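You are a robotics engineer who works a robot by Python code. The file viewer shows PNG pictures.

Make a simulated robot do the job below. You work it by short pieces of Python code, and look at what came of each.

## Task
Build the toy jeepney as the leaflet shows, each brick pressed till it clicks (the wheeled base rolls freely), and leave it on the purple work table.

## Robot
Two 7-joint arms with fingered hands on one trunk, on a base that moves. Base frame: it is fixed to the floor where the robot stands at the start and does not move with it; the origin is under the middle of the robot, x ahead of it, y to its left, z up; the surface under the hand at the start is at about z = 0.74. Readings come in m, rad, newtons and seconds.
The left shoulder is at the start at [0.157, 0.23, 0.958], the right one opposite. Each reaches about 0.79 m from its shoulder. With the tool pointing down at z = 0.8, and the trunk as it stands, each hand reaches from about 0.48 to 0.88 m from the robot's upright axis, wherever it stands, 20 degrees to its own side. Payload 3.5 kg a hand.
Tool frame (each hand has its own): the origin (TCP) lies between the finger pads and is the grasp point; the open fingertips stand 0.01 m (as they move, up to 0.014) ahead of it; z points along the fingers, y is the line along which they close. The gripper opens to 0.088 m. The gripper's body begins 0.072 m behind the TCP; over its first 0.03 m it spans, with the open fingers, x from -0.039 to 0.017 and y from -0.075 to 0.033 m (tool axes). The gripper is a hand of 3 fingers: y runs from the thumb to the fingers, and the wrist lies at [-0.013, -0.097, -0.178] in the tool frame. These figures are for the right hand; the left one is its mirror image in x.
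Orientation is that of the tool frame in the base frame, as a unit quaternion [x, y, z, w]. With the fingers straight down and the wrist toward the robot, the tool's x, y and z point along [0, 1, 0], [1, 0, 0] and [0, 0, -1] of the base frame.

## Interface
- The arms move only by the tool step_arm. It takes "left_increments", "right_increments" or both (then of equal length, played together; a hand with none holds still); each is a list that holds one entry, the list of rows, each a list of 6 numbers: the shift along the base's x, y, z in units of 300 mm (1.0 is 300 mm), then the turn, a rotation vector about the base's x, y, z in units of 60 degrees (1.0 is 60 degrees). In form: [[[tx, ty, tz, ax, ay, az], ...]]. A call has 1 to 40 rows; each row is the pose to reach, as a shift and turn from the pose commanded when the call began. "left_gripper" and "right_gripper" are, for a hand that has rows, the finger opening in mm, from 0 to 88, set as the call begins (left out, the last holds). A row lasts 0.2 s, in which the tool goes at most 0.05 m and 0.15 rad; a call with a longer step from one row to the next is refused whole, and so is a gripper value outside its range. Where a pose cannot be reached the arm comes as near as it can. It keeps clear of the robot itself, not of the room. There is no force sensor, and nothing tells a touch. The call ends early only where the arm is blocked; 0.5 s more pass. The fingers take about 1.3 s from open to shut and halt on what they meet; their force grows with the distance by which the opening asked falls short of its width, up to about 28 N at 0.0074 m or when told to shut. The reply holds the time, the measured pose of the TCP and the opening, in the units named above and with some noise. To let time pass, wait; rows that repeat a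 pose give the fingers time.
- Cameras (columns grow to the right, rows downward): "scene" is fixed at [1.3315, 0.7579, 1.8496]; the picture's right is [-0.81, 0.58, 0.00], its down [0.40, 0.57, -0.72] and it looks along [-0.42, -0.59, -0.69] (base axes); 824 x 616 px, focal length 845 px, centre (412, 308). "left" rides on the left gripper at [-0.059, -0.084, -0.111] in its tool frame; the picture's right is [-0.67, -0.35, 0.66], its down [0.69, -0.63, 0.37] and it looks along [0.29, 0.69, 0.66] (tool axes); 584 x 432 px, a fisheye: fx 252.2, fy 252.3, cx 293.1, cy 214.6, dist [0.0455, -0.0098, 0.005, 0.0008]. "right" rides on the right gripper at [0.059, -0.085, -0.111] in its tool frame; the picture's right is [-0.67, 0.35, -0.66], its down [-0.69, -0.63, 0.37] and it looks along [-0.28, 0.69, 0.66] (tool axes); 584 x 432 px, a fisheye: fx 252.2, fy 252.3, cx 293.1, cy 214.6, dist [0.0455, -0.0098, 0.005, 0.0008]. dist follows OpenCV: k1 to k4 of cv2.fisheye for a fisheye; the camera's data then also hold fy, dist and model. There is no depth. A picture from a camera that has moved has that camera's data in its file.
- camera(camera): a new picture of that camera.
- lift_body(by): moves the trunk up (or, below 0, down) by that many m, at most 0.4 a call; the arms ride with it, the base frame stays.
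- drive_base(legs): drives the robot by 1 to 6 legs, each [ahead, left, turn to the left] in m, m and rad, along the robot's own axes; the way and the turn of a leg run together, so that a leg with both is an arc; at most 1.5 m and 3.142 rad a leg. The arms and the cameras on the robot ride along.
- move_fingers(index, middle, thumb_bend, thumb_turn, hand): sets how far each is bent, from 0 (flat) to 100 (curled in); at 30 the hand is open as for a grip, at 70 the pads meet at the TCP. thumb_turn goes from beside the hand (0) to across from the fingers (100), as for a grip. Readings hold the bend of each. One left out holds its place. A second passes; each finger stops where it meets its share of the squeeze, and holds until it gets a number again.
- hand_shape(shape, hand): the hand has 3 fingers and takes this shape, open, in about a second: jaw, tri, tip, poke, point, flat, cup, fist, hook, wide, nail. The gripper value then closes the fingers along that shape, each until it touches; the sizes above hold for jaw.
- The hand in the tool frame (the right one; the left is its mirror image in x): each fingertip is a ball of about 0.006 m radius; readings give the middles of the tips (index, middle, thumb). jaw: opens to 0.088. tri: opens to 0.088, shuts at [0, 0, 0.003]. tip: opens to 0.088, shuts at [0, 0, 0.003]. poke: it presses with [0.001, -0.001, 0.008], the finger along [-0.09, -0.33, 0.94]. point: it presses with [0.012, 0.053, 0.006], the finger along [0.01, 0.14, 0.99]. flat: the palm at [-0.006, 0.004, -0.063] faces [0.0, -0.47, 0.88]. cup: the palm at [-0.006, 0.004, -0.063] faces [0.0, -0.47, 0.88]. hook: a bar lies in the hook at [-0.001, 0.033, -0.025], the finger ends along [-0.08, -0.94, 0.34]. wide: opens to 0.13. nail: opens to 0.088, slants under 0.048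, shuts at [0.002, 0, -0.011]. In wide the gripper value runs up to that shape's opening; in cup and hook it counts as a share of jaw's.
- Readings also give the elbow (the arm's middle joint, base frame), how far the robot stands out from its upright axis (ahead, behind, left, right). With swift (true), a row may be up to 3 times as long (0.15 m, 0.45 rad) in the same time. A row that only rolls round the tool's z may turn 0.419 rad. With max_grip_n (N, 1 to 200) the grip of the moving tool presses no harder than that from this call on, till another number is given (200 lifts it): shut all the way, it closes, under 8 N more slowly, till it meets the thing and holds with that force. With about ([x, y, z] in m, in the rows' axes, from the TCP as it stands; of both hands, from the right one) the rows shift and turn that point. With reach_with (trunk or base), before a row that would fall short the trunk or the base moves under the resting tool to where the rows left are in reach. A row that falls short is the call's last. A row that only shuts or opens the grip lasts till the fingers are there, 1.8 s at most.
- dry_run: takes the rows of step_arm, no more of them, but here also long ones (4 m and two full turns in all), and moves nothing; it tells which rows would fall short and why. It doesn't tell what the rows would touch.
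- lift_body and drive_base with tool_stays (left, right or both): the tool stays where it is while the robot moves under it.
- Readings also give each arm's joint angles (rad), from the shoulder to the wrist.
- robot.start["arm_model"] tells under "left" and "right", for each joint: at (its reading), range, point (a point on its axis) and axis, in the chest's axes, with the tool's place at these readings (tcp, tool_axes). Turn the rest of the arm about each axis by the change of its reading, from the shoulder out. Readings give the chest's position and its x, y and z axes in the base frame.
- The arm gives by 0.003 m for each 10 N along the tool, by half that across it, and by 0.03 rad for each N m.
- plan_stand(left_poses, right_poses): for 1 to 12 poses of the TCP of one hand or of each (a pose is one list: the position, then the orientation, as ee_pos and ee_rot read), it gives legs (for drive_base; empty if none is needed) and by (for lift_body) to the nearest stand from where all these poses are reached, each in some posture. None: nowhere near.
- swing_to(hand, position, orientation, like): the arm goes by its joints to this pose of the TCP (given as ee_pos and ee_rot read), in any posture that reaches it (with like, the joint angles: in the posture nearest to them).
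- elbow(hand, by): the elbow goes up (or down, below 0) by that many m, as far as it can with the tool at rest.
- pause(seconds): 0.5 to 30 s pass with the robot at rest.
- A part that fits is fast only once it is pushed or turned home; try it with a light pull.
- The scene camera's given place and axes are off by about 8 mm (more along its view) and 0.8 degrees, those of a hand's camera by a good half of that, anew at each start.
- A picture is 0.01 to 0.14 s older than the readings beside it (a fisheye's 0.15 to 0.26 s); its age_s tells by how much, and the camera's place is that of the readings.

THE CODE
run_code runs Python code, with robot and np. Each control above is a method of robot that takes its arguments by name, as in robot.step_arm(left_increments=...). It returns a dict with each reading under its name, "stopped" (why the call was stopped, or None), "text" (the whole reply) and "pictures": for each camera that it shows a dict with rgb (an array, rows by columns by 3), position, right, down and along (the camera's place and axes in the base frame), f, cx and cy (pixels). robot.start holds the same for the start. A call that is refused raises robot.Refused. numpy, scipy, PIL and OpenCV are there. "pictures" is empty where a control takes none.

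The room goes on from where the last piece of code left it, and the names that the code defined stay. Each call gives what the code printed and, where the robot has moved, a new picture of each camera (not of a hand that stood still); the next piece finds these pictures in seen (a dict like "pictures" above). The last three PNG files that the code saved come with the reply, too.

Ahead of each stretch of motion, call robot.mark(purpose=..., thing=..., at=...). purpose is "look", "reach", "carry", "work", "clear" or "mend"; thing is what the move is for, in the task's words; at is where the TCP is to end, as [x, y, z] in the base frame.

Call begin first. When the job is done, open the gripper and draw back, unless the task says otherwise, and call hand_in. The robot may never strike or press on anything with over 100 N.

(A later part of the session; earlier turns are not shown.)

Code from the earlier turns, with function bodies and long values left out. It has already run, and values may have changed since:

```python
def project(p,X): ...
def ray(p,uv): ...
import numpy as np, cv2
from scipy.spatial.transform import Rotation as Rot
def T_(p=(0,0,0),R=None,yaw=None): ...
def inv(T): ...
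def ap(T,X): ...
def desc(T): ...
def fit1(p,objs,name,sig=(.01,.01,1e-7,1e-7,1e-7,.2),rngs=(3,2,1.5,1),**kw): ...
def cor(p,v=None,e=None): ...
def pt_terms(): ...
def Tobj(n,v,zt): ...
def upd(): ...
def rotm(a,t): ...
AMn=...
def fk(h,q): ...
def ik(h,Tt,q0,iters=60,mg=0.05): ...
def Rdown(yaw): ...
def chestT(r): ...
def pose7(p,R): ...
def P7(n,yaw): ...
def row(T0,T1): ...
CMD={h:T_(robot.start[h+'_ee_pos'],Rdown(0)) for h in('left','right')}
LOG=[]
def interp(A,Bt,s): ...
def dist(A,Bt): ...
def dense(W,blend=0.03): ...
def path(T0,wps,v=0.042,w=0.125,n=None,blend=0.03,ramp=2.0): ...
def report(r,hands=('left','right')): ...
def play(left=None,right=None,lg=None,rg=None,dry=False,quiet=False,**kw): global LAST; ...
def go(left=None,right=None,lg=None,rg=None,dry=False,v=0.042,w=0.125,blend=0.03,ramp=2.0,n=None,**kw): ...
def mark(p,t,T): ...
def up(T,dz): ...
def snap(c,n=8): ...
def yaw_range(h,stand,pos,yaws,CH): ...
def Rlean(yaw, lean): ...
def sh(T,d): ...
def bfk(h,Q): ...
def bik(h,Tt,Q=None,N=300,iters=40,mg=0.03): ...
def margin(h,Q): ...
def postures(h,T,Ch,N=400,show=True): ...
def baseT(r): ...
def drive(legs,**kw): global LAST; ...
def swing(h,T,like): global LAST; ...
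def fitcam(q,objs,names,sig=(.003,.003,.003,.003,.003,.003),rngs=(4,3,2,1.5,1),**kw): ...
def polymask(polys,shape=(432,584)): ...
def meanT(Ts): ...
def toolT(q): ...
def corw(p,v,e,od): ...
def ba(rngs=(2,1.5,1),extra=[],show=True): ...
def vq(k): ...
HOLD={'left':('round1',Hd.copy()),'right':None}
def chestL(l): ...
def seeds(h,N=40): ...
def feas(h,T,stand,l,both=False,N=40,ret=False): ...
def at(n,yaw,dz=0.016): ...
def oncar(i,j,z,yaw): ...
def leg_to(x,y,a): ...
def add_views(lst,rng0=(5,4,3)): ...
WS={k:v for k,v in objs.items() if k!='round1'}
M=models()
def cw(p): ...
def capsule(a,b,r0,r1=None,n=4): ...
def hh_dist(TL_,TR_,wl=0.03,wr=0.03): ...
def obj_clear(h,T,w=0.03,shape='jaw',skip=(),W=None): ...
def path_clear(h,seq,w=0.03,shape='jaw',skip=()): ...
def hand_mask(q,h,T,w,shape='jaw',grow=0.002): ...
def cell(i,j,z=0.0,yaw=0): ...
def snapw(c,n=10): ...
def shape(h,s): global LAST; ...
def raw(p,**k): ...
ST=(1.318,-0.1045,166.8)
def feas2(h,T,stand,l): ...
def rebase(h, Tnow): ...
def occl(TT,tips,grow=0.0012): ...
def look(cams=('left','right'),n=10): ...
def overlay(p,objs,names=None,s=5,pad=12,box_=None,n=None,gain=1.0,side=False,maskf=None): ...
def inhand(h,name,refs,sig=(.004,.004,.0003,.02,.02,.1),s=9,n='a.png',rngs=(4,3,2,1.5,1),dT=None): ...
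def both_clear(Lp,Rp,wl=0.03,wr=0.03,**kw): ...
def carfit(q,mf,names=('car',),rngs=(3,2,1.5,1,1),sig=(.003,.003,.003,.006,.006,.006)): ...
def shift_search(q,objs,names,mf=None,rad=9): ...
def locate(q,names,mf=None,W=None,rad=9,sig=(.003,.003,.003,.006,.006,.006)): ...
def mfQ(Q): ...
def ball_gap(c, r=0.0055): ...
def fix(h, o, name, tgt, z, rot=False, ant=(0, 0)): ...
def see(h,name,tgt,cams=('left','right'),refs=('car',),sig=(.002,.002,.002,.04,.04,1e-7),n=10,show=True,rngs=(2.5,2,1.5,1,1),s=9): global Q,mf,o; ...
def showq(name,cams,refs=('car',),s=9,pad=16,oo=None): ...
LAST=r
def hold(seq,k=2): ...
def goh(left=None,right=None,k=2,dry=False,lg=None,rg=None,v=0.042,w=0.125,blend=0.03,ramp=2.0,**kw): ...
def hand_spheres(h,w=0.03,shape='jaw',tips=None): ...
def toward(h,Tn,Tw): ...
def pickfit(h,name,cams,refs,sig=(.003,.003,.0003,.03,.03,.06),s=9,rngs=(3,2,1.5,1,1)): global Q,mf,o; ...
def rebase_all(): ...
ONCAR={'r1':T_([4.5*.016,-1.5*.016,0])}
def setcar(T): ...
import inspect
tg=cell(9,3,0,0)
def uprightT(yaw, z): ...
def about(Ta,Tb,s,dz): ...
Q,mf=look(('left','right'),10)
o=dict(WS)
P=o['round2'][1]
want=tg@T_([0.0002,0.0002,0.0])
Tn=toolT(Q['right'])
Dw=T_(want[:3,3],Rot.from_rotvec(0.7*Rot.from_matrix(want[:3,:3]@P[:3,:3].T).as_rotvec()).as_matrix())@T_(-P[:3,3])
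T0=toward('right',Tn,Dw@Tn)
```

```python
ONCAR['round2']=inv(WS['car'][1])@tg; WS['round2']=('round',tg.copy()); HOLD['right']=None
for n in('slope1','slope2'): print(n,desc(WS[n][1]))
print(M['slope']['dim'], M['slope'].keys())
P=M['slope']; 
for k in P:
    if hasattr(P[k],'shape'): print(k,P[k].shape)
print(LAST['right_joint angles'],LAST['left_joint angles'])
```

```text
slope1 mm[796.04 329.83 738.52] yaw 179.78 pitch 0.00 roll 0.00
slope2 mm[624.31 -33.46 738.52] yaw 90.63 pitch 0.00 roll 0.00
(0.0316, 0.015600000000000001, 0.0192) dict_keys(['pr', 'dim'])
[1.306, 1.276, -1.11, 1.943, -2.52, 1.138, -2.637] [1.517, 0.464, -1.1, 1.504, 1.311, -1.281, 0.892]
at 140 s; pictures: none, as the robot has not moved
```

```python
GC={'right':np.array([0,0.003,0]),'left':np.array([0.001,0.0,0])}
def yawof(T): return np.degrees(np.arctan2(T[1,0],T[0,0]))
def gripT(h,Tp,dyaw,g):
    R=Rdown(yawof(Tp)+dyaw); return T_(ap(Tp,[g])[0]-R@GC[h],R)
gs=(-0.005,0,0.0172)
Tr1=gripT('right',WS['slope1'][1],90,gs); Tl2=gripT('left',WS['slope2'][1],90,gs)
print(desc(Tr1),desc(Tl2))
print(feas2('right',Tr1,ST,0.07)); print(feas2('right',up(Tr1,0.11),ST,0.07)); print(feas2('left',Tl2,ST,0.07))
print([(round(d*1000),n) for d,n in obj_clear('left',Tl2,0.03,'jaw',('slope2',))[:3]],[(round(d*1000),n) for d,n in obj_clear('right',Tr1,0.03,'jaw',('slope1',))[:3]])
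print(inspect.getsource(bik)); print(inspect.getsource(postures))
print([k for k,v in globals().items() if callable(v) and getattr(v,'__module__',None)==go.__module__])
```

```text
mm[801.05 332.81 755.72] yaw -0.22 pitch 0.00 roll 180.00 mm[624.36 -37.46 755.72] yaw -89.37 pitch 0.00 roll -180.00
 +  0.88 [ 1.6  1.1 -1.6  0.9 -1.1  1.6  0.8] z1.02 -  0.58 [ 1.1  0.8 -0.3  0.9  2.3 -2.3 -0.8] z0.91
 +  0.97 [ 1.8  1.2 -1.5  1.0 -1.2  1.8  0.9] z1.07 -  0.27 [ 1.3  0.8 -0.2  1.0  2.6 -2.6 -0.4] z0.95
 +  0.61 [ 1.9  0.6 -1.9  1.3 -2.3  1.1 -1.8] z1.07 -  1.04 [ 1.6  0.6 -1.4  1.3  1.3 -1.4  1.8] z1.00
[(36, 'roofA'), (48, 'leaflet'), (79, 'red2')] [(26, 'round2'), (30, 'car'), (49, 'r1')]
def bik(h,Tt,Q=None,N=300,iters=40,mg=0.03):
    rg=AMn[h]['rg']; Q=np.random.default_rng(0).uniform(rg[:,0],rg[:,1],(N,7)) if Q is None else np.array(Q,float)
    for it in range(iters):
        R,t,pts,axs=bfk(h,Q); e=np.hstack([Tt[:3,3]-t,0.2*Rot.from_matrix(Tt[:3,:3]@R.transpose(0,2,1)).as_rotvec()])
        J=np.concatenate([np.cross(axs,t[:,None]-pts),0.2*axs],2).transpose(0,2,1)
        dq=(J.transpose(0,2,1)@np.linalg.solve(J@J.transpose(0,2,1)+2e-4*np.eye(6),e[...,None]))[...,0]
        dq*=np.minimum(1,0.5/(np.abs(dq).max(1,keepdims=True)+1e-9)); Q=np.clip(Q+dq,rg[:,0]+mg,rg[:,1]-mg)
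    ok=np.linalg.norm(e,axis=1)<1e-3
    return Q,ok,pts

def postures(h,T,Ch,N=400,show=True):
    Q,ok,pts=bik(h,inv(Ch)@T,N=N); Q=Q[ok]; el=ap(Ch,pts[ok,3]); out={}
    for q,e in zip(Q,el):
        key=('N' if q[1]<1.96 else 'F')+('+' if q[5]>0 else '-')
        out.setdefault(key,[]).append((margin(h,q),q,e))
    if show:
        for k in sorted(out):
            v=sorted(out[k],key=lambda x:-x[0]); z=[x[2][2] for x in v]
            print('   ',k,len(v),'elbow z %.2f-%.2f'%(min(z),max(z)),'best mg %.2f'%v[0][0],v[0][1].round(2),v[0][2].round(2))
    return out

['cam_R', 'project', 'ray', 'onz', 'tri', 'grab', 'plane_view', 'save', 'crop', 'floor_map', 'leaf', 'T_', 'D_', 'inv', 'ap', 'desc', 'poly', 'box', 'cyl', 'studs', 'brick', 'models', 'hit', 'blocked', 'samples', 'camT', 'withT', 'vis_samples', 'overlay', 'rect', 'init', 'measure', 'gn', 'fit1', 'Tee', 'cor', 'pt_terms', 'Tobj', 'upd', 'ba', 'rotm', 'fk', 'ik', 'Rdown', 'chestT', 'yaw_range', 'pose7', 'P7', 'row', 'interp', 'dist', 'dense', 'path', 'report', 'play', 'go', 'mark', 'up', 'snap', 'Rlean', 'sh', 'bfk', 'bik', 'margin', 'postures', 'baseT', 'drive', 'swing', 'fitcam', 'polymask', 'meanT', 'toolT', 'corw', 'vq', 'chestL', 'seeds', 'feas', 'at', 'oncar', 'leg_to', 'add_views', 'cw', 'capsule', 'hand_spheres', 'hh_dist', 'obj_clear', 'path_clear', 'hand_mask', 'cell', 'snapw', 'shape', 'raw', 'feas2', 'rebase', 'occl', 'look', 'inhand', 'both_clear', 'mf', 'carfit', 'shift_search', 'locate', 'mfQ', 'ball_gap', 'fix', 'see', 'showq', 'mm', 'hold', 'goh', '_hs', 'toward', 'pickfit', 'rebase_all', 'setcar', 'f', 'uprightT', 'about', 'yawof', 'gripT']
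at 140 s; pictures: none, as the robot has not moved
```

```python
Ch=T_([ST[0],ST[1],0],yaw=ST[2])@chestL(0.07)
def simswing(h,q0,q1,w=0.03,n=25,show=True):
    Qs=np.linspace(q0,q1,n); R,t,pts,axs=bfk(h,Qs); out=[]
    for k in range(n):
        T=Ch@T_(t[k],R[k]); C_,Rr=hand_spheres(h,w,'jaw'); C_=ap(T,C_)
        out.append((T[:3,3],(C_[:,2]-Rr).min(),obj_clear(h,T,w)[0]))
    if show:
        for a in out[::3]: print(a[0].round(3),round(a[1],3),round(a[2][0],3),a[2][1])
    return out
Ta=T_([0.80,0.27,0.87],Rdown(190)); Tb=up(Tr1,0.085)
q0=bik('right',inv(Ch)@Ta,[LAST['right_joint angles']])[0][0]; print(q0.round(2))
for like in([1.2,0.8,-0.3,0.9,2.3,-2.3,-0.8],[1.6,1.0,-1.0,1.0,2.0,-2.0,-1.5]):
    q1,ok,_=bik('right',inv(Ch)@Tb,[like]); print(q1.round(2),ok,margin('right',q1)); simswing('right',q0,q1[0])
print(AMn['right']['rg'])
```

```text
[ 1.43  1.41 -1.05  1.89 -2.11  1.13 -2.94]
[[ 1.26  0.89 -0.34  0.98  2.53 -2.4  -0.58]] [ True] [0.3283082]
[0.8  0.27 0.87] 0.862 0.069 round2
[0.755 0.184 0.951] 0.941 0.16 round2
[0.704 0.185 1.074] 1.013 0.159 leaflet
[0.658 0.284 1.154] 1.019 0.234 leaflet
[0.636 0.413 1.13 ] 1.02 0.244 round2
[0.649 0.484 1.02 ] 0.968 0.22 winC
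[0.693 0.464 0.905] 0.878 0.139 winC
[0.75  0.394 0.846] 0.828 0.08 slope1
[0.801 0.333 0.841] 0.833 0.063 round2
[[ 1.43  1.08 -0.93  0.99  2.73 -2.   -0.9 ]] [ True] [0.12896826]
[0.8  0.27 0.87] 0.862 0.069 round2
[0.768 0.193 0.926] 0.914 0.133 round2
[0.714 0.189 1.021] 0.993 0.157 leaflet
[0.657 0.27  1.086] 0.992 0.191 leaflet
[0.626 0.388 1.07 ] 0.989 0.219 round2
[0.639 0.467 0.983] 0.929 0.185 winC
[0.688 0.467 0.883] 0.853 0.126 winC
[0.749 0.404 0.83 ] 0.812 0.069 slope1
[0.801 0.333 0.841] 0.833 0.063 round2
[[-1.15192  2.96706]
 [-0.40143  2.56563]
 [-2.56563  2.56563]
 [ 0.03491  2.51327]
 [-2.86234  2.86234]
 [-2.86234  2.86234]
 [-3.00197  3.00197]]
at 140 s; pictures: none, as the robot has not moved
```

```python
A=up(CMD['right'],-0.0008); L0=CMD['left']
Wl=[up(L0,0.035),up(interp(L0,Tl2,0.55),0.06),up(Tl2,0.045),up(Tl2,0.028)]
print(path_clear('left',Wl[1:],0.032,'jaw',('slope2',)))
pl=path(L0,Wl,0.042,0.125,None,0.03,2.0); pr=[A]*3+path(A,[up(A,0.035),Ta],0.03,0.125,None,0.02,2.0)
mark('clear','white round brick',Ta)
r=play(left=[L0]*2+pl,right=pr,lg=32,rg=32)
mark('reach','yellow slope brick',Tr1)
r=swing('right',Tb,[1.26,0.89,-0.34,0.98,2.45,-2.35,-0.65])
```

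```text
[('car', 3), ('scr', 37), ('leaflet', 49), ('winA', 50)]
t=144.5 stopped: None
  left [0.623, -0.0352, 0.7842] err mm [-1.4  2.3  0.5] rot mrad [ 7. -1.  0.] w 0.0316 tips [[-4.5, 21.7, 3.3], [8.3, 21.8, 4.0], [0.1, -22.3, 3.0]]
  right [0.7971, 0.2741, 0.8708] err mm [-2.9  4.1  0.8] rot mrad [-10.   3.   5.] w 0.0316 tips [[7.3, 22.1, 3.0], [-6.7, 21.8, 3.1], [-0.9, -22.0, 2.1]]
t=149.1 stopped: None
  right [0.8007, 0.3335, 0.8417] err mm [-0.3  0.7  1. ] rot mrad [ 0.  0. -4.] w 0.0321 tips [[7.3, 22.1, 3.0], [-6.7, 21.8, 3.1], [1.0, -21.4, 2.3]]
[1.239, 0.942, -0.4, 1.066, 2.559, -2.318, -0.588]
at 149 s; pictures: scene, right, left
```

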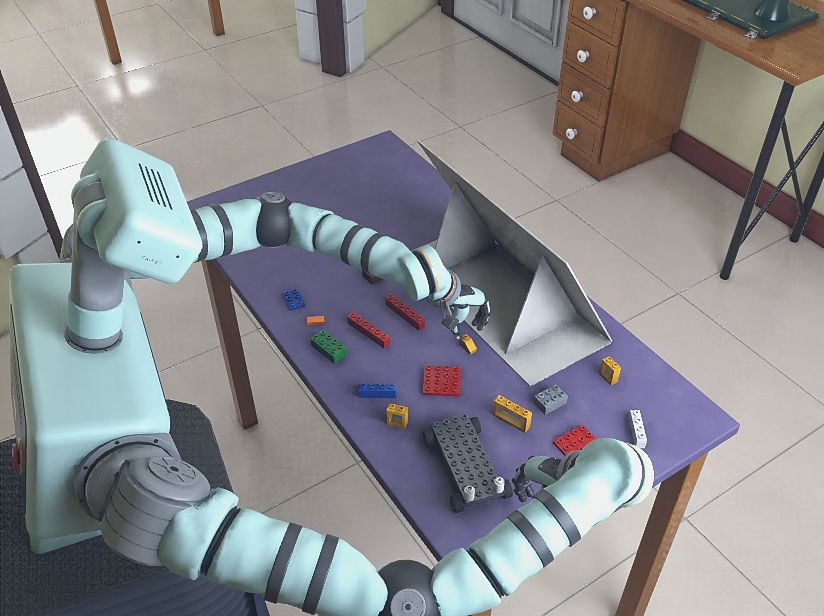

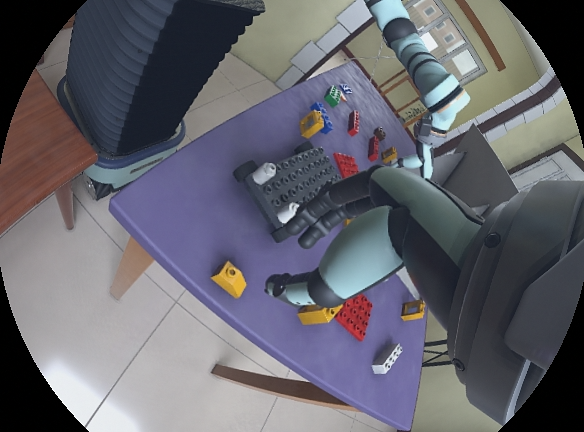

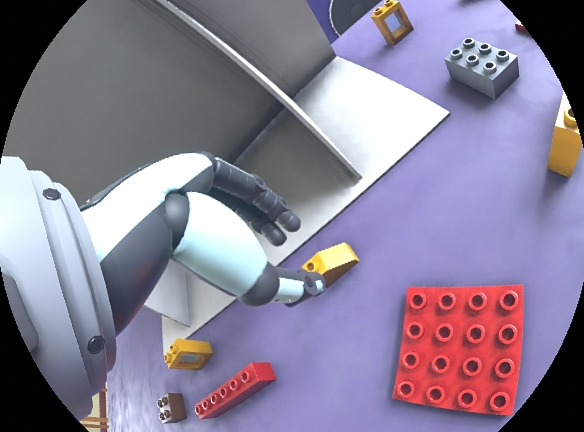

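```python
Q,mf=look(('left','right'),10)
refs={'left':('slope2','roofA','grey','red2','winB'),'right':('slope1','winA','white','roofB','green','blue')}
for c in Q:
    q=Q[c]; Q[c]=locate(q,refs[c],mf); print(c,Q[c]['fit'],'seen-cmd',((toolT(Q[c])[:3,3]-CMD[c][:3,3])*1000).round(2),(Rot.from_matrix(toolT(Q[c])[:3,:3]@CMD[c][:3,:3].T).as_rotvec()*1000).round(1))
mf=mfQ(Q); o=dict(WS)
for c,n in(('left','slope2'),('right','slope1'),('right','car')):
    b,st=fit1([Q[c]],o,n,sig=(.004,.004,1e-7,1e-7,1e-7,.06),rngs=(4,3,2,1.5,1,1),maskf=mf); print(n,desc(inv(WS[n][1])@o[n][1]),st,(b['sd']*1000).round(2))
for c,n,fn in(('left','slope2','a.png'),('right','slope1','b.png')):
    uv=project(Q[c],WS[n][1][:3,3]+[0,0,.01]); overlay(Q[c],o,[n],s=8,box_=np.r_[uv-45,uv+45],n=fn,maskf=mf,side=True)
uv=project(Q['right'],WS['car'][1][:3,3]); overlay(Q['right'],o,['car'],s=6,box_=np.r_[uv-[70,55],uv+[50,70]],n='c.png',maskf=mf,side=True)
```

```text
left (2948, 0.24, 0.54) seen-cmd [-0.73  1.08 -1.05] [ 4.3  1.8 -1.4]
right (1473, 0.3, 0.24) seen-cmd [ 2.61  3.1  -0.96] [ 3.4  7.7 -4.2]
slope2 mm[0.02 -0.02 0.00] yaw -0.29 pitch 0.00 roll 0.00 [(172, 173, 0.17)] [ 0.12  0.11  0.    0.    0.   10.5 ]
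slope1 mm[0.06 0.00 0.00] yaw -0.04 pitch 0.00 roll 0.00 [(181, 186, 0.23)] [ 0.15  0.16  0.    0.    0.   14.76]
car mm[-1.70 1.74 0.00] yaw 0.57 pitch 0.00 roll 0.00 [(1201, 1304, 0.42)] [0.17 0.11 0.   0.   0.   2.43]
at 149 s; pictures: a.png, b.png, c.png
```

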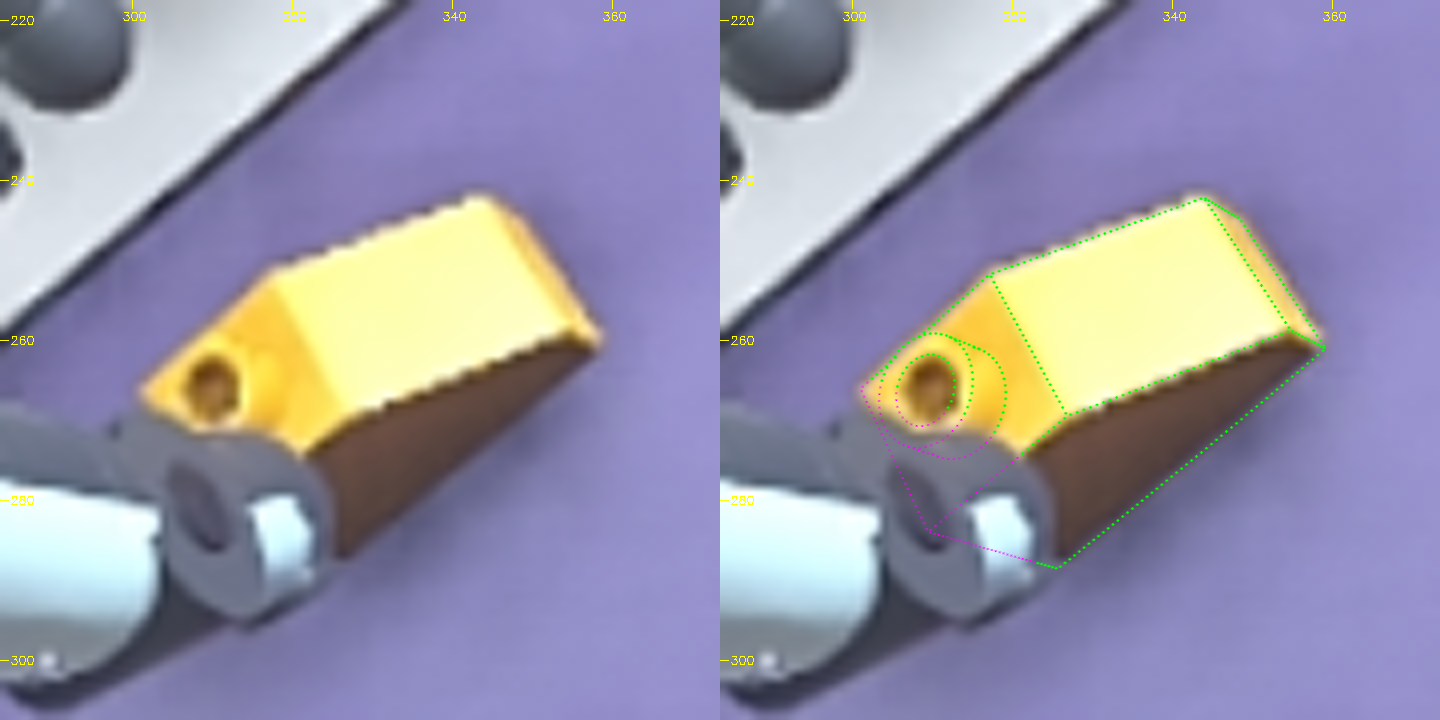

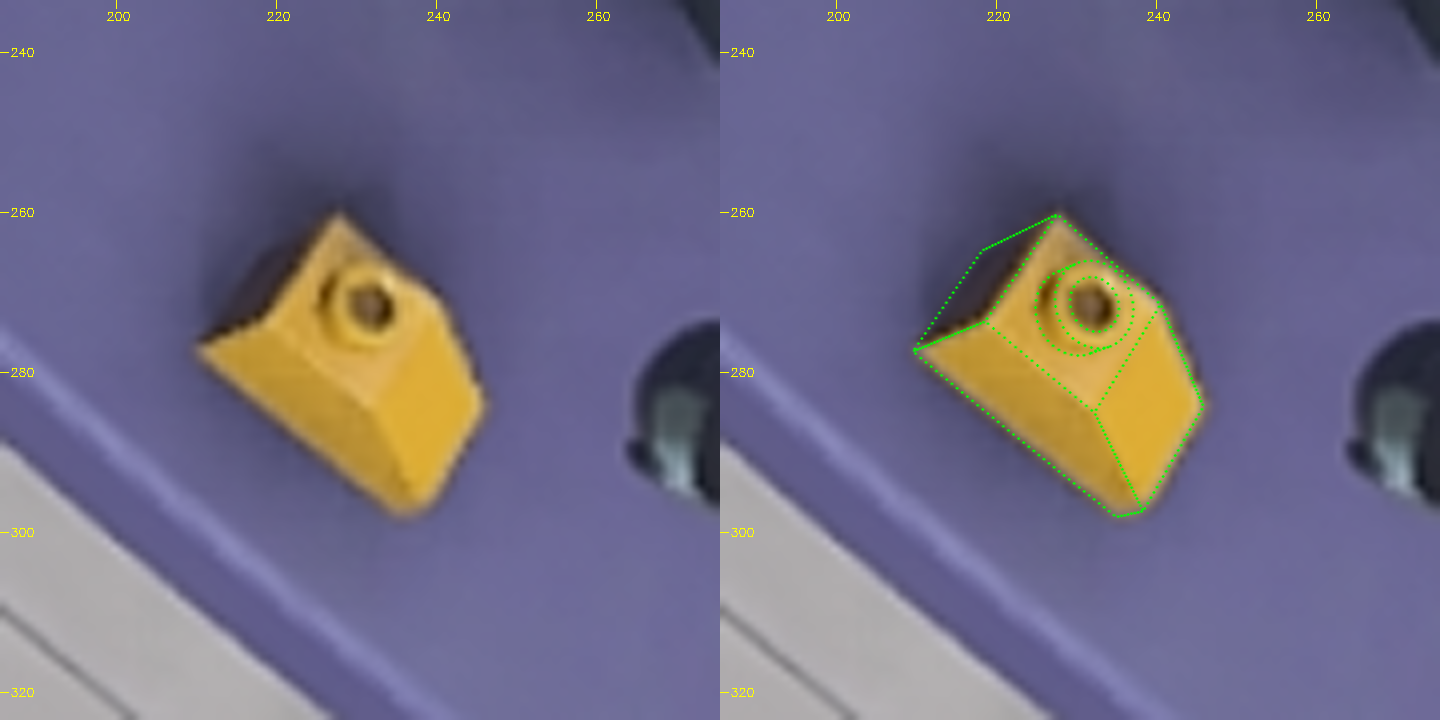

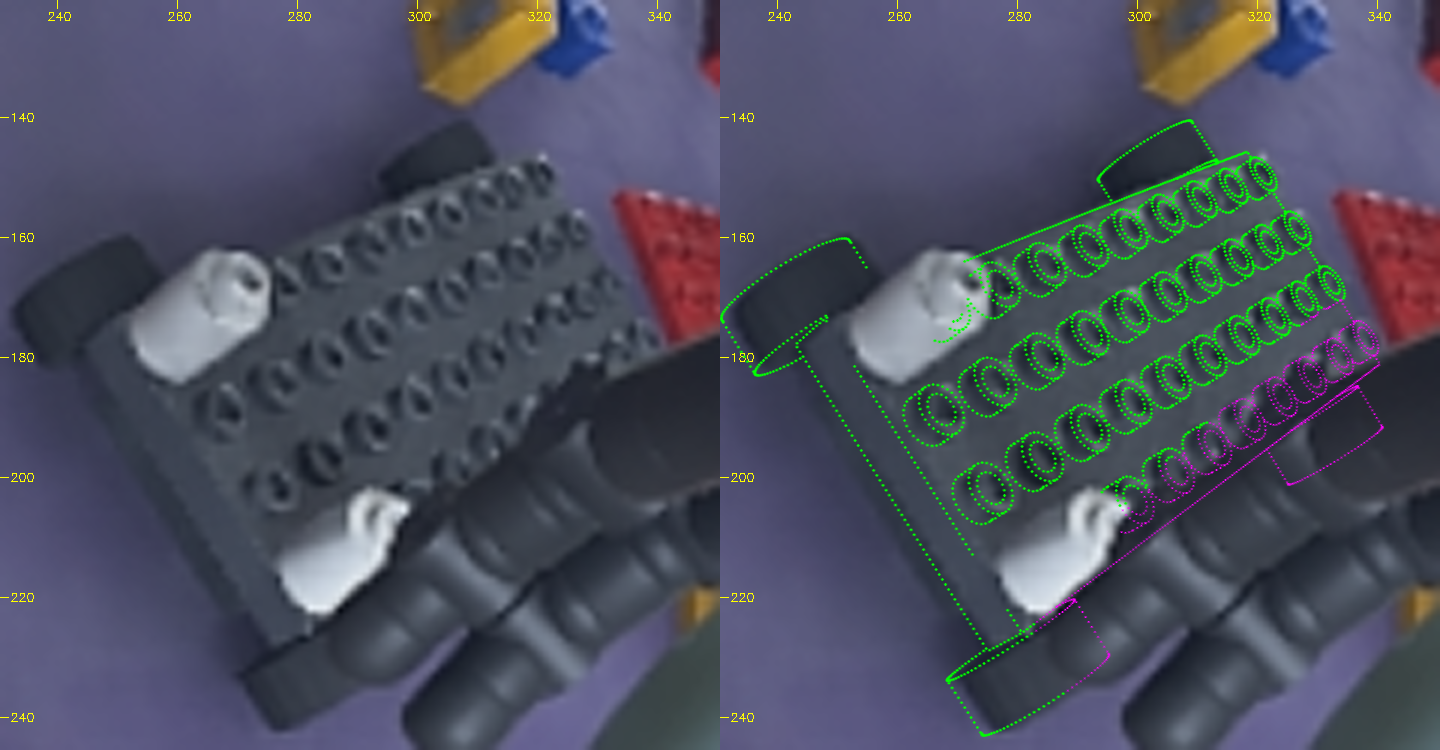

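```python
setcar(o['car'][1])
Tcl=toward('left',toolT(Q['left']),Tl2); Tcr=toward('right',toolT(Q['right']),Tr1)
Tcl[:3,:3]=Tl2[:3,:3]; Tcr[:3,:3]=Tr1[:3,:3]
r=goh(left=[up(Tcl,0.02),Tcl],right=[up(Tcr,0.03),Tcr],v=0.025,k=1,blend=0.01)
r=play(left=[Tcl]*4,right=[Tcr]*4,lg=6,rg=6,max_grip_n=18)
pickfit('left','slope2',('left',),('roofA','grey','red2','winB'))
pickfit('right','slope1',('right',),('car','r1','round2','winA'))
```

```text
t=150.8 stopped: None
  left [0.6225, -0.0369, 0.7568] err mm [-2.6  1.6  0. ] rot mrad [ 6.  0. -1.] w 0.0316 tips [[-4.5, 21.7, 3.3], [8.3, 21.8, 4.0], [0.1, -22.3, 3.0]]
  right [0.7981, 0.3288, 0.7562] err mm [-0.3 -0.9 -0.5] rot mrad [ 0.  2. -2.] w 0.0321 tips [[7.3, 22.1, 3.0], [-6.7, 21.8, 3.1], [1.0, -21.4, 2.3]]
t=152.3 stopped: None
  left [0.6227, -0.0367, 0.7563] err mm [-2.4  1.8 -0.5] rot mrad [ 6.  0. -1.] w 0.0129 tips [[-6.6, 12.0, 3.3], [10.1, 13.2, 2.6], [0.6, -10.9, 1.9]]
  right [0.798, 0.3289, 0.7564] err mm [-0.4 -0.8 -0.3] rot mrad [ 0.  2. -2.] w 0.0127 tips [[7.1, 11.0, 3.3], [-6.1, 11.7, 2.9], [0.0, -10.0, 2.9]]
left (3018, 0.28, 0.53) seen-cmd [-0.94  0.53 -0.95]
moved mm[-0.38 1.76 0.06] yaw -2.04 pitch -0.35 roll -0.52 [(148, 152, 0.17)] [ 0.22  0.33  0.29 15.97 14.98 14.05] 
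in hand mm[-4.09 1.53 17.26] yaw -178.03 pitch 0.08 roll 179.43
right (1284, 0.47, 0.19) seen-cmd [ 1.64 -1.27  0.72]
moved mm[-0.15 1.56 0.01] yaw -0.64 pitch -0.42 roll -0.01 [(95, 163, 0.49)] [ 0.48  0.59  0.3  22.65 18.51 21.85] 
in hand mm[-3.89 0.36 18.87] yaw -179.36 pitch 0.41 roll -179.50
at 152 s; pictures: scene, right, left, a.png
```

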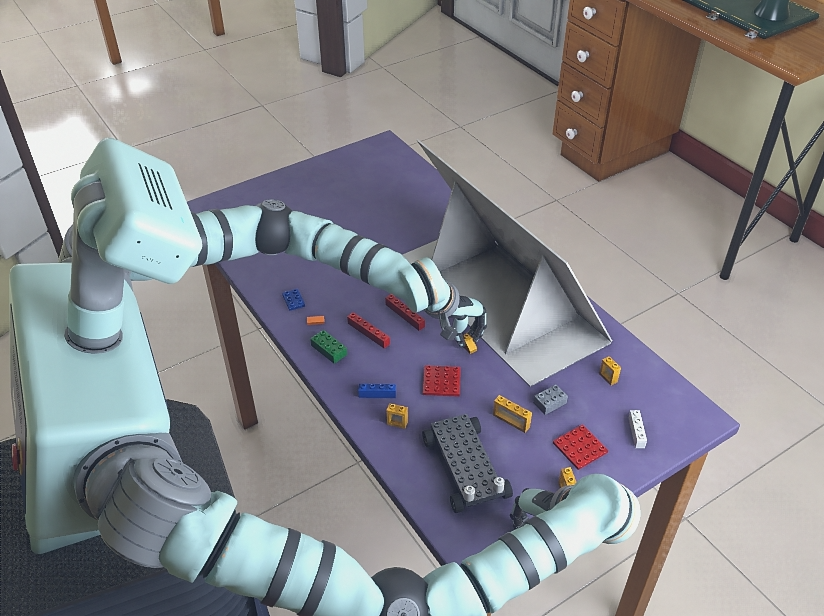

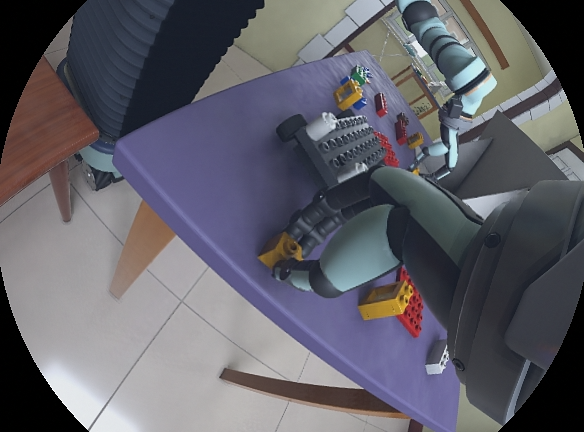

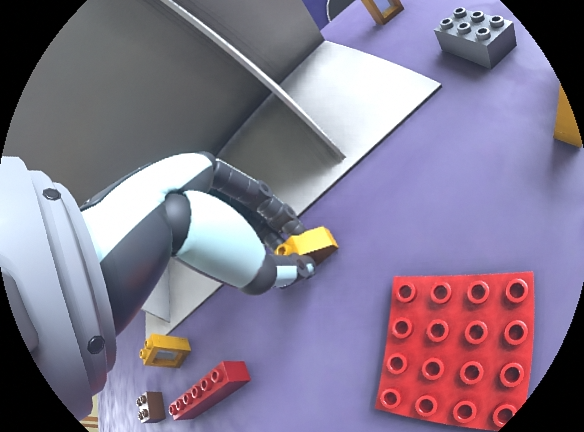

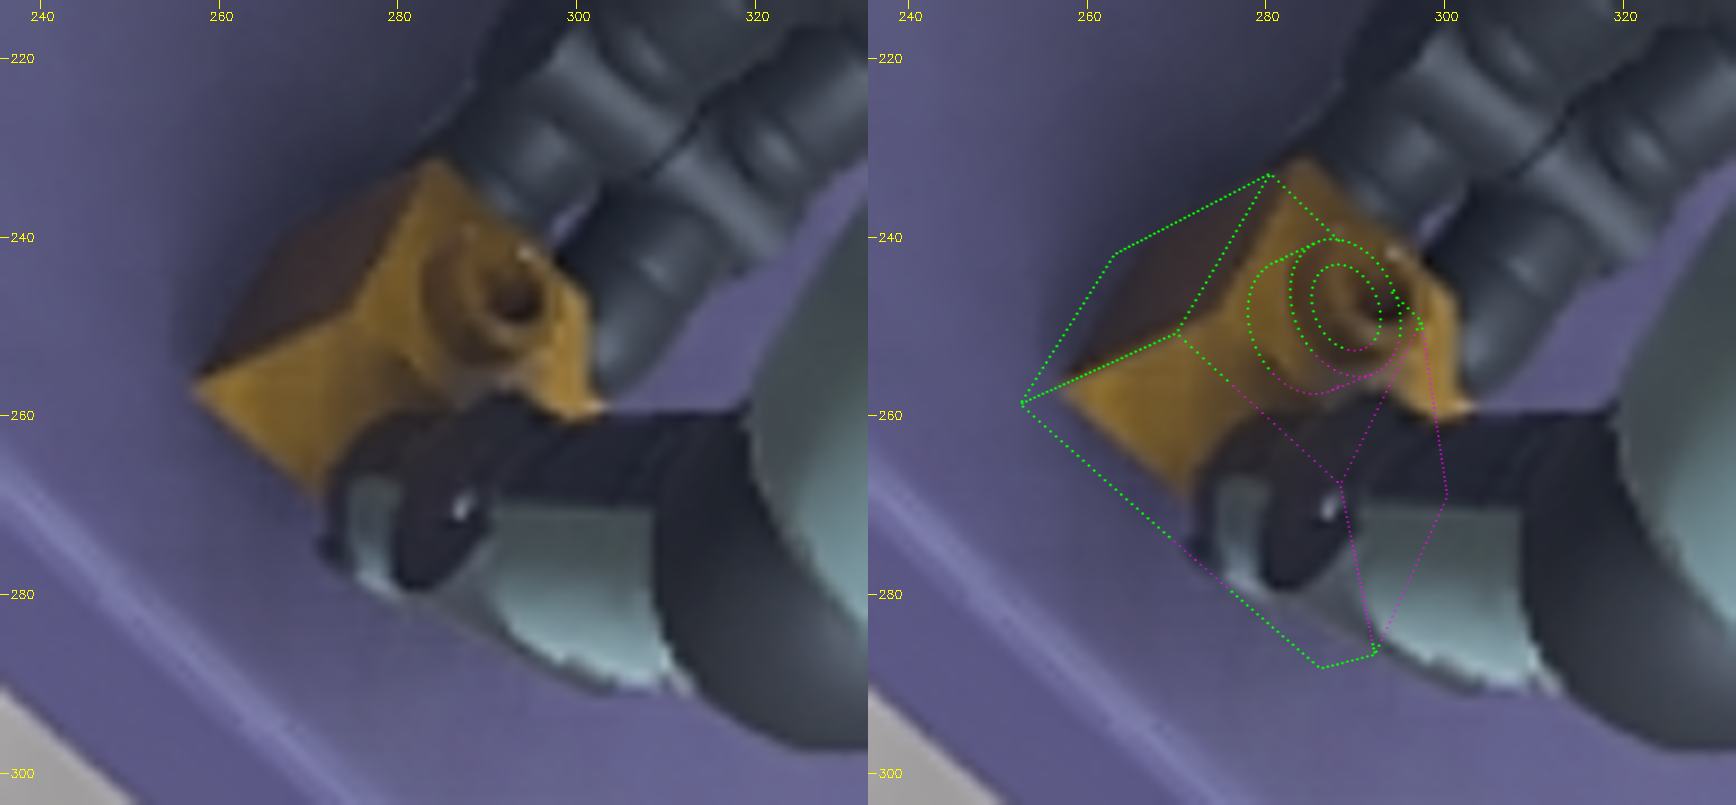

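```python
def preshift(q,o,name,mf,rad=9,keepz=True):
    s,WW,UV,sc=shift_search(q,o,[name],mf,rad); c=WW.mean(0)
    d1=ray(q,project(q,c)+s); p=q['position']
    c1=p+d1*((c[2]-p[2])/d1[2] if keepz else np.linalg.norm(c-p))
    o[name]=(o[name][0],sh(o[name][1],c1-c)); return s,sc
def handfit(h,name,H0,n=10,show=True,sig=(.002,.002,.0007,.02,.02,.05),fn=None):
    # in-hand pose from the hand's own camera; H0 is the pose expected from the grip
    global Q,mf,o
    Q,mf=look((h,),n); q=Q[h]; Tt=toolT(q); o={name:(WS[name][0],Tt@H0)}
    s=preshift(q,o,name,mf)
    b,st=fit1([q],o,name,sig=sig,rngs=(2.5,2,1.5,1,1),maskf=mf)
    HOLD[h]=(name,inv(Tt)@o[name][1]); print(h,name,'shift',s[0],'in hand',desc(HOLD[h][1]),st,(b['sd']*1000).round(2))
    if show:
        d=M[o[name][0]]['dim']; uv=project(q,ap(o[name][1],[[x*d[0]/2,y*d[1]/2,z*(d[2]+.004)] for x in(-1,1) for y in(-1,1) for z in(0,1)]))
        bx=np.r_[uv.min(0)-14,uv.max(0)+14]; overlay(q,o,[name],s=min(8,800/(bx[2]-bx[0]),700/(bx[3]-bx[1])),box_=bx,n=fn or ('a.png' if h=='left' else 'b.png'),maskf=mf,side=True)
handfit('right','slope1',inv(Tr1)@WS['slope1'][1]); handfit('left','slope2',HOLD['left'][1])
def toolfor(h,tgt,z=0.0): return up(tgt,z)@inv(HOLD[h][1])
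tS0=cell(7.5,0); tS3=cell(7.5,3)
def carpose(x,y,z,yaw): return T_(ap(WS['car'][1],[[x,y,z]])[0],Rdown(yaw))
for t in(tS0,tS3):
    Tl=toolfor('left',t,0.009); print(desc(Tl),feas2('left',Tl,ST,0.07))
    for x,y,z,yaw in((0.15,0,0.04,230),(0.15,0.03,0.03,250),(0.16,0,0.03,210),(0.15,-0.02,0.03,250)):
        To=carpose(x,y,z,yaw); print('   ',(x,y,z,yaw),round(1000*hh_dist(Tl,To)),feas2('right',To,ST,0.07)[52:])
```

```text
right slope1 shift [-0.75  0.75] in hand mm[-4.87 2.66 17.32] yaw 179.74 pitch 0.38 roll -179.89 [(148, 154, 0.19)] [ 0.36  0.55  0.6  13.68 11.67 16.11]
left slope2 shift [0. 0.] in hand mm[-4.16 1.42 17.13] yaw -177.87 pitch 0.17 roll 179.32 [(149, 152, 0.15)] [ 0.26  0.48  0.54 13.48 13.36 13.9 ]
mm[832.54 206.84 795.78] yaw -105.65 pitch -0.15 roll 179.31  +  0.43 [ 2.1  0.0 -1.7  1.1 -2.3  1.4 -1.9] z1.07 -  0.44 [ 2.0  0.0 -1.6  1.1  1.5 -1.5  2.1] z1.04
    (0.15, 0, 0.04, 230) 42 -  0.86 [ 0.8  0.9  0.0  1.6  2.0 -2.0 -0.1] z0.86
    (0.15, 0.03, 0.03, 250) 44 -  0.67 [ 1.0  0.8 -0.1  1.3  2.2 -2.1 -0.4] z0.89
    (0.16, 0, 0.03, 210) 31 -  0.75 [ 0.7  1.0 -0.1  1.8  1.8 -1.6  0.2] z0.88
    (0.15, -0.02, 0.03, 250) 45 -  0.62 [ 0.8  0.8  0.0  1.5  2.2 -2.2 -0.2] z0.86
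mm[786.83 221.50 795.78] yaw -105.65 pitch -0.15 roll 179.31  +  0.36 [ 2.0 -0.0 -1.6  0.8 -2.4  1.4 -2.1] z1.03 -  0.36 [ 2.0 -0.0 -1.6  0.8  1.6 -1.4  1.8] z1.04
    (0.15, 0, 0.04, 230) 44 -  0.86 [ 0.8  0.9  0.0  1.6  2.0 -2.0 -0.1] z0.86
    (0.15, 0.03, 0.03, 250) 45 -  0.67 [ 1.0  0.8 -0.1  1.3  2.2 -2.1 -0.4] z0.89
    (0.16, 0, 0.03, 210) 41 -  0.75 [ 0.7  1.0 -0.1  1.8  1.8 -1.6  0.2] z0.88
    (0.15, -0.02, 0.03, 250) 29 -  0.62 [ 0.8  0.8  0.0  1.5  2.2 -2.2 -0.2] z0.86
at 152 s; pictures: b.png, a.png
```

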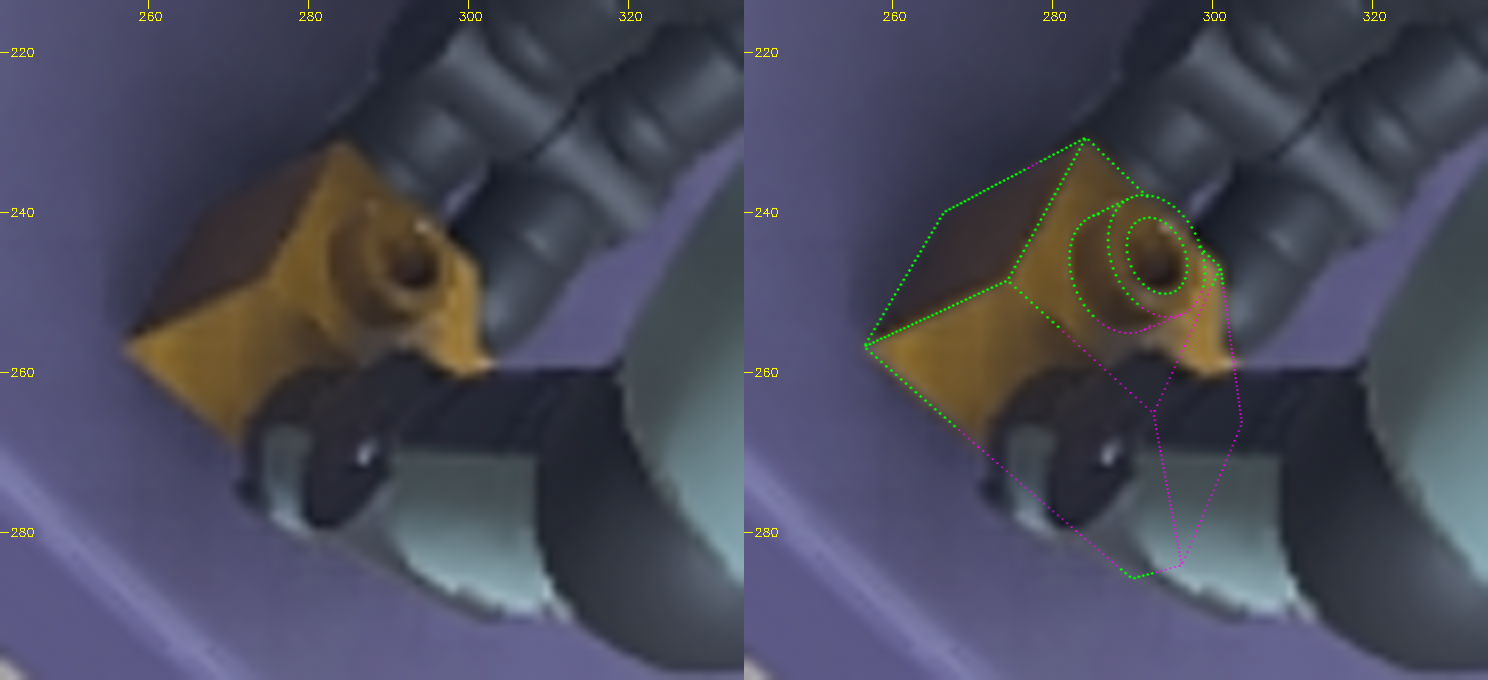

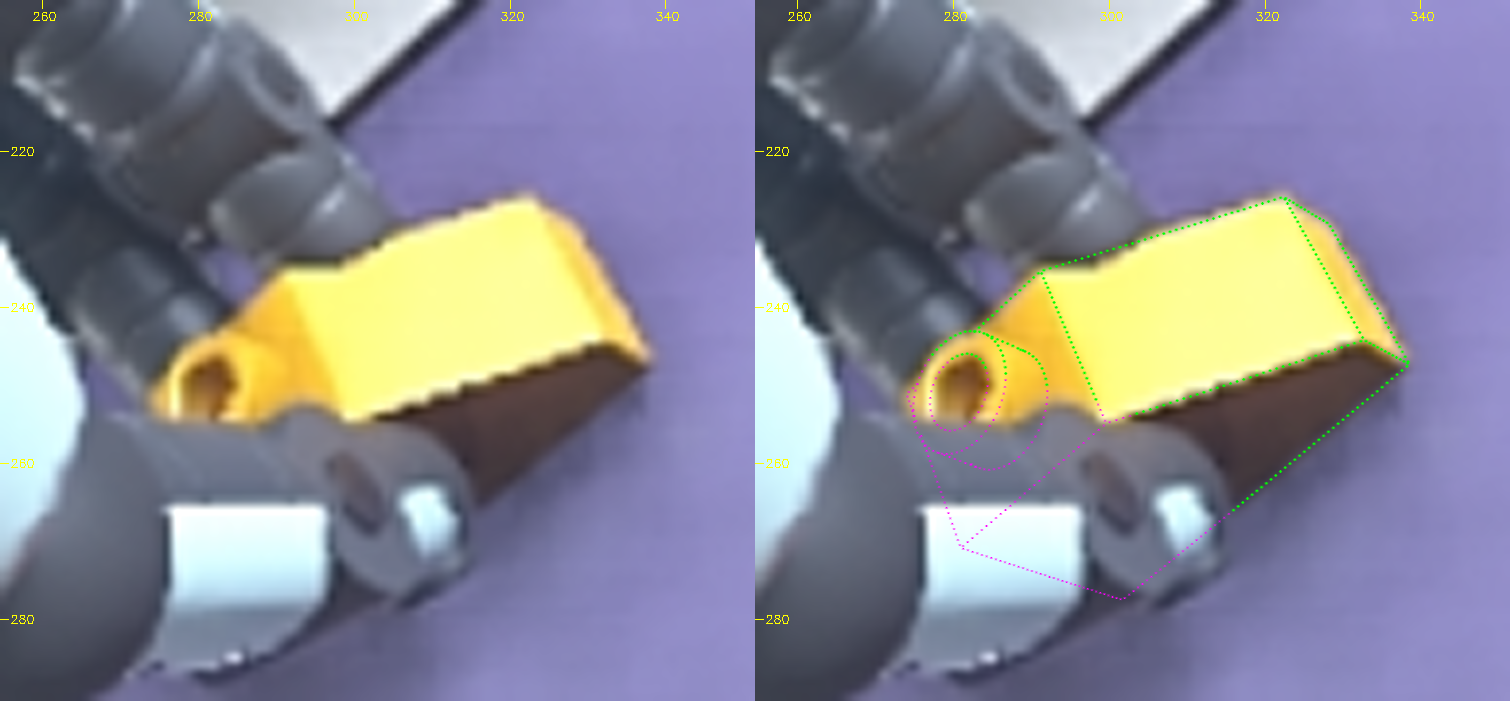

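```python
Tl=toolfor('left',tS0,0.0105); To=carpose(0.152,0.025,0.035,245)
L0=CMD['left']; R0=CMD['right']
Wl=[up(L0,0.05),up(interp(L0,Tl,0.5),0.065),up(Tl,0.035),Tl]; Wr=[up(R0,0.03),To]
print(path_clear('left',Wl,0.016,'jaw',('slope2',)),both_clear(Wl,Wr))
go(left=Wl,right=Wr,dry=True)
```

```text
[('r1', 11), ('car', 15), ('round2', 20), ('roofA', 41)] 46
every row is in reach
left fingertips at the last pose, as now bent (base frame): [[0.822, 0.217, 0.795], [0.817, 0.202, 0.795], [0.842, 0.205, 0.796]]
right fingertips at the last pose, as now bent (base frame): [[0.819, 0.312, 0.802], [0.807, 0.317, 0.802], [0.822, 0.335, 0.803]]
at 152 s; pictures: scene
```

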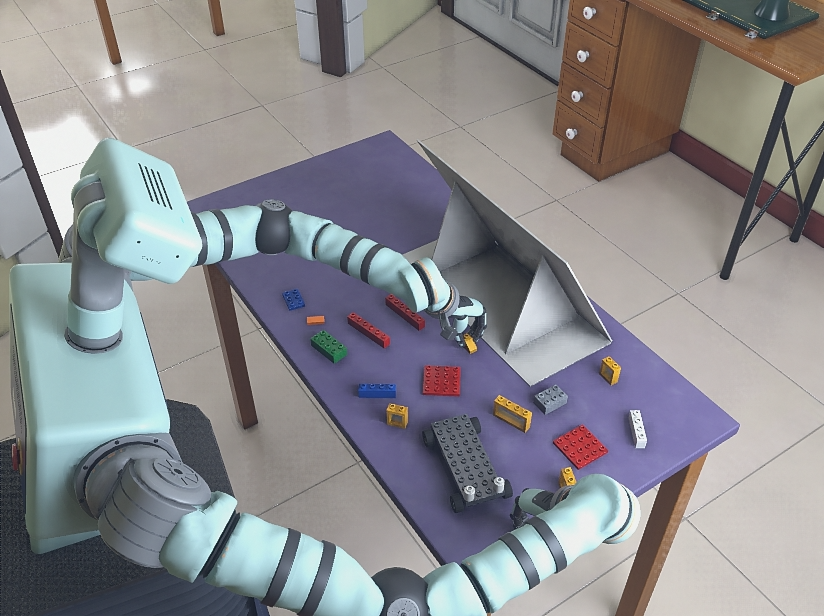

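```python
Tl=toolfor('left',tS0@T_([-0.004,0,0]),0.0105)
Wl=[up(L0,0.05),up(interp(L0,Tl,0.5),0.065),up(Tl,0.03),Tl]
mark('carry','yellow slope brick',toolfor('left',tS0))
r=goh(left=Wl,right=Wr); print(r['left_joint angles'])
S6=(.002,.002,.002,.03,.03,.04)
see('left','slope2',tS0,refs=('car','r1','round2'),sig=S6)
```

```text
t=155.2 stopped: None
  left [0.832, 0.2053, 0.7982] err mm [0.7 2.3 0.9] rot mrad [-2. -1.  5.] w 0.0135 tips [[-5.0, 12.6, 4.0], [9.4, 13.2, 1.7], [-0.9, -10.0, 1.8]]
  right [0.8177, 0.325, 0.8057] err mm [ 0.5 -0.2  1. ] rot mrad [ 0.  0. -1.] w 0.0127 tips [[7.1, 11.0, 3.3], [-6.1, 11.7, 2.9], [0.0, -10.0, 2.9]]
[1.742, 0.03, -1.236, 1.203, 1.269, -1.833, 2.058]
left (1885, 0.38, 0.36) seen-cmd [ 1.27  2.32 -2.22] [-2.1  0.5 -0.3] seen-given [ 0.73  2.81 -1.85]
right (1404, 0.41, 0.23) seen-cmd [ 4.55  1.99 -0.9 ] [ 3.4  2.9 -7.1] seen-given [ 0.88  7.41 -0.38]
prior mm[-1.44 -0.50 8.27] yaw -0.02 pitch 0.12 roll -0.01
fit   mm[-0.78 -1.15 8.87] yaw 0.64 pitch -0.16 roll -1.25 [(141, 141, 0.23), (124, 129, 0.32)] [ 0.24  0.24  0.21 13.2  14.88 12.37]
in hand mm[-4.79 0.76 16.52] yaw -178.54 pitch 0.45 roll 178.07
at 155 s; pictures: scene, right, left, a.png, b.png
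```

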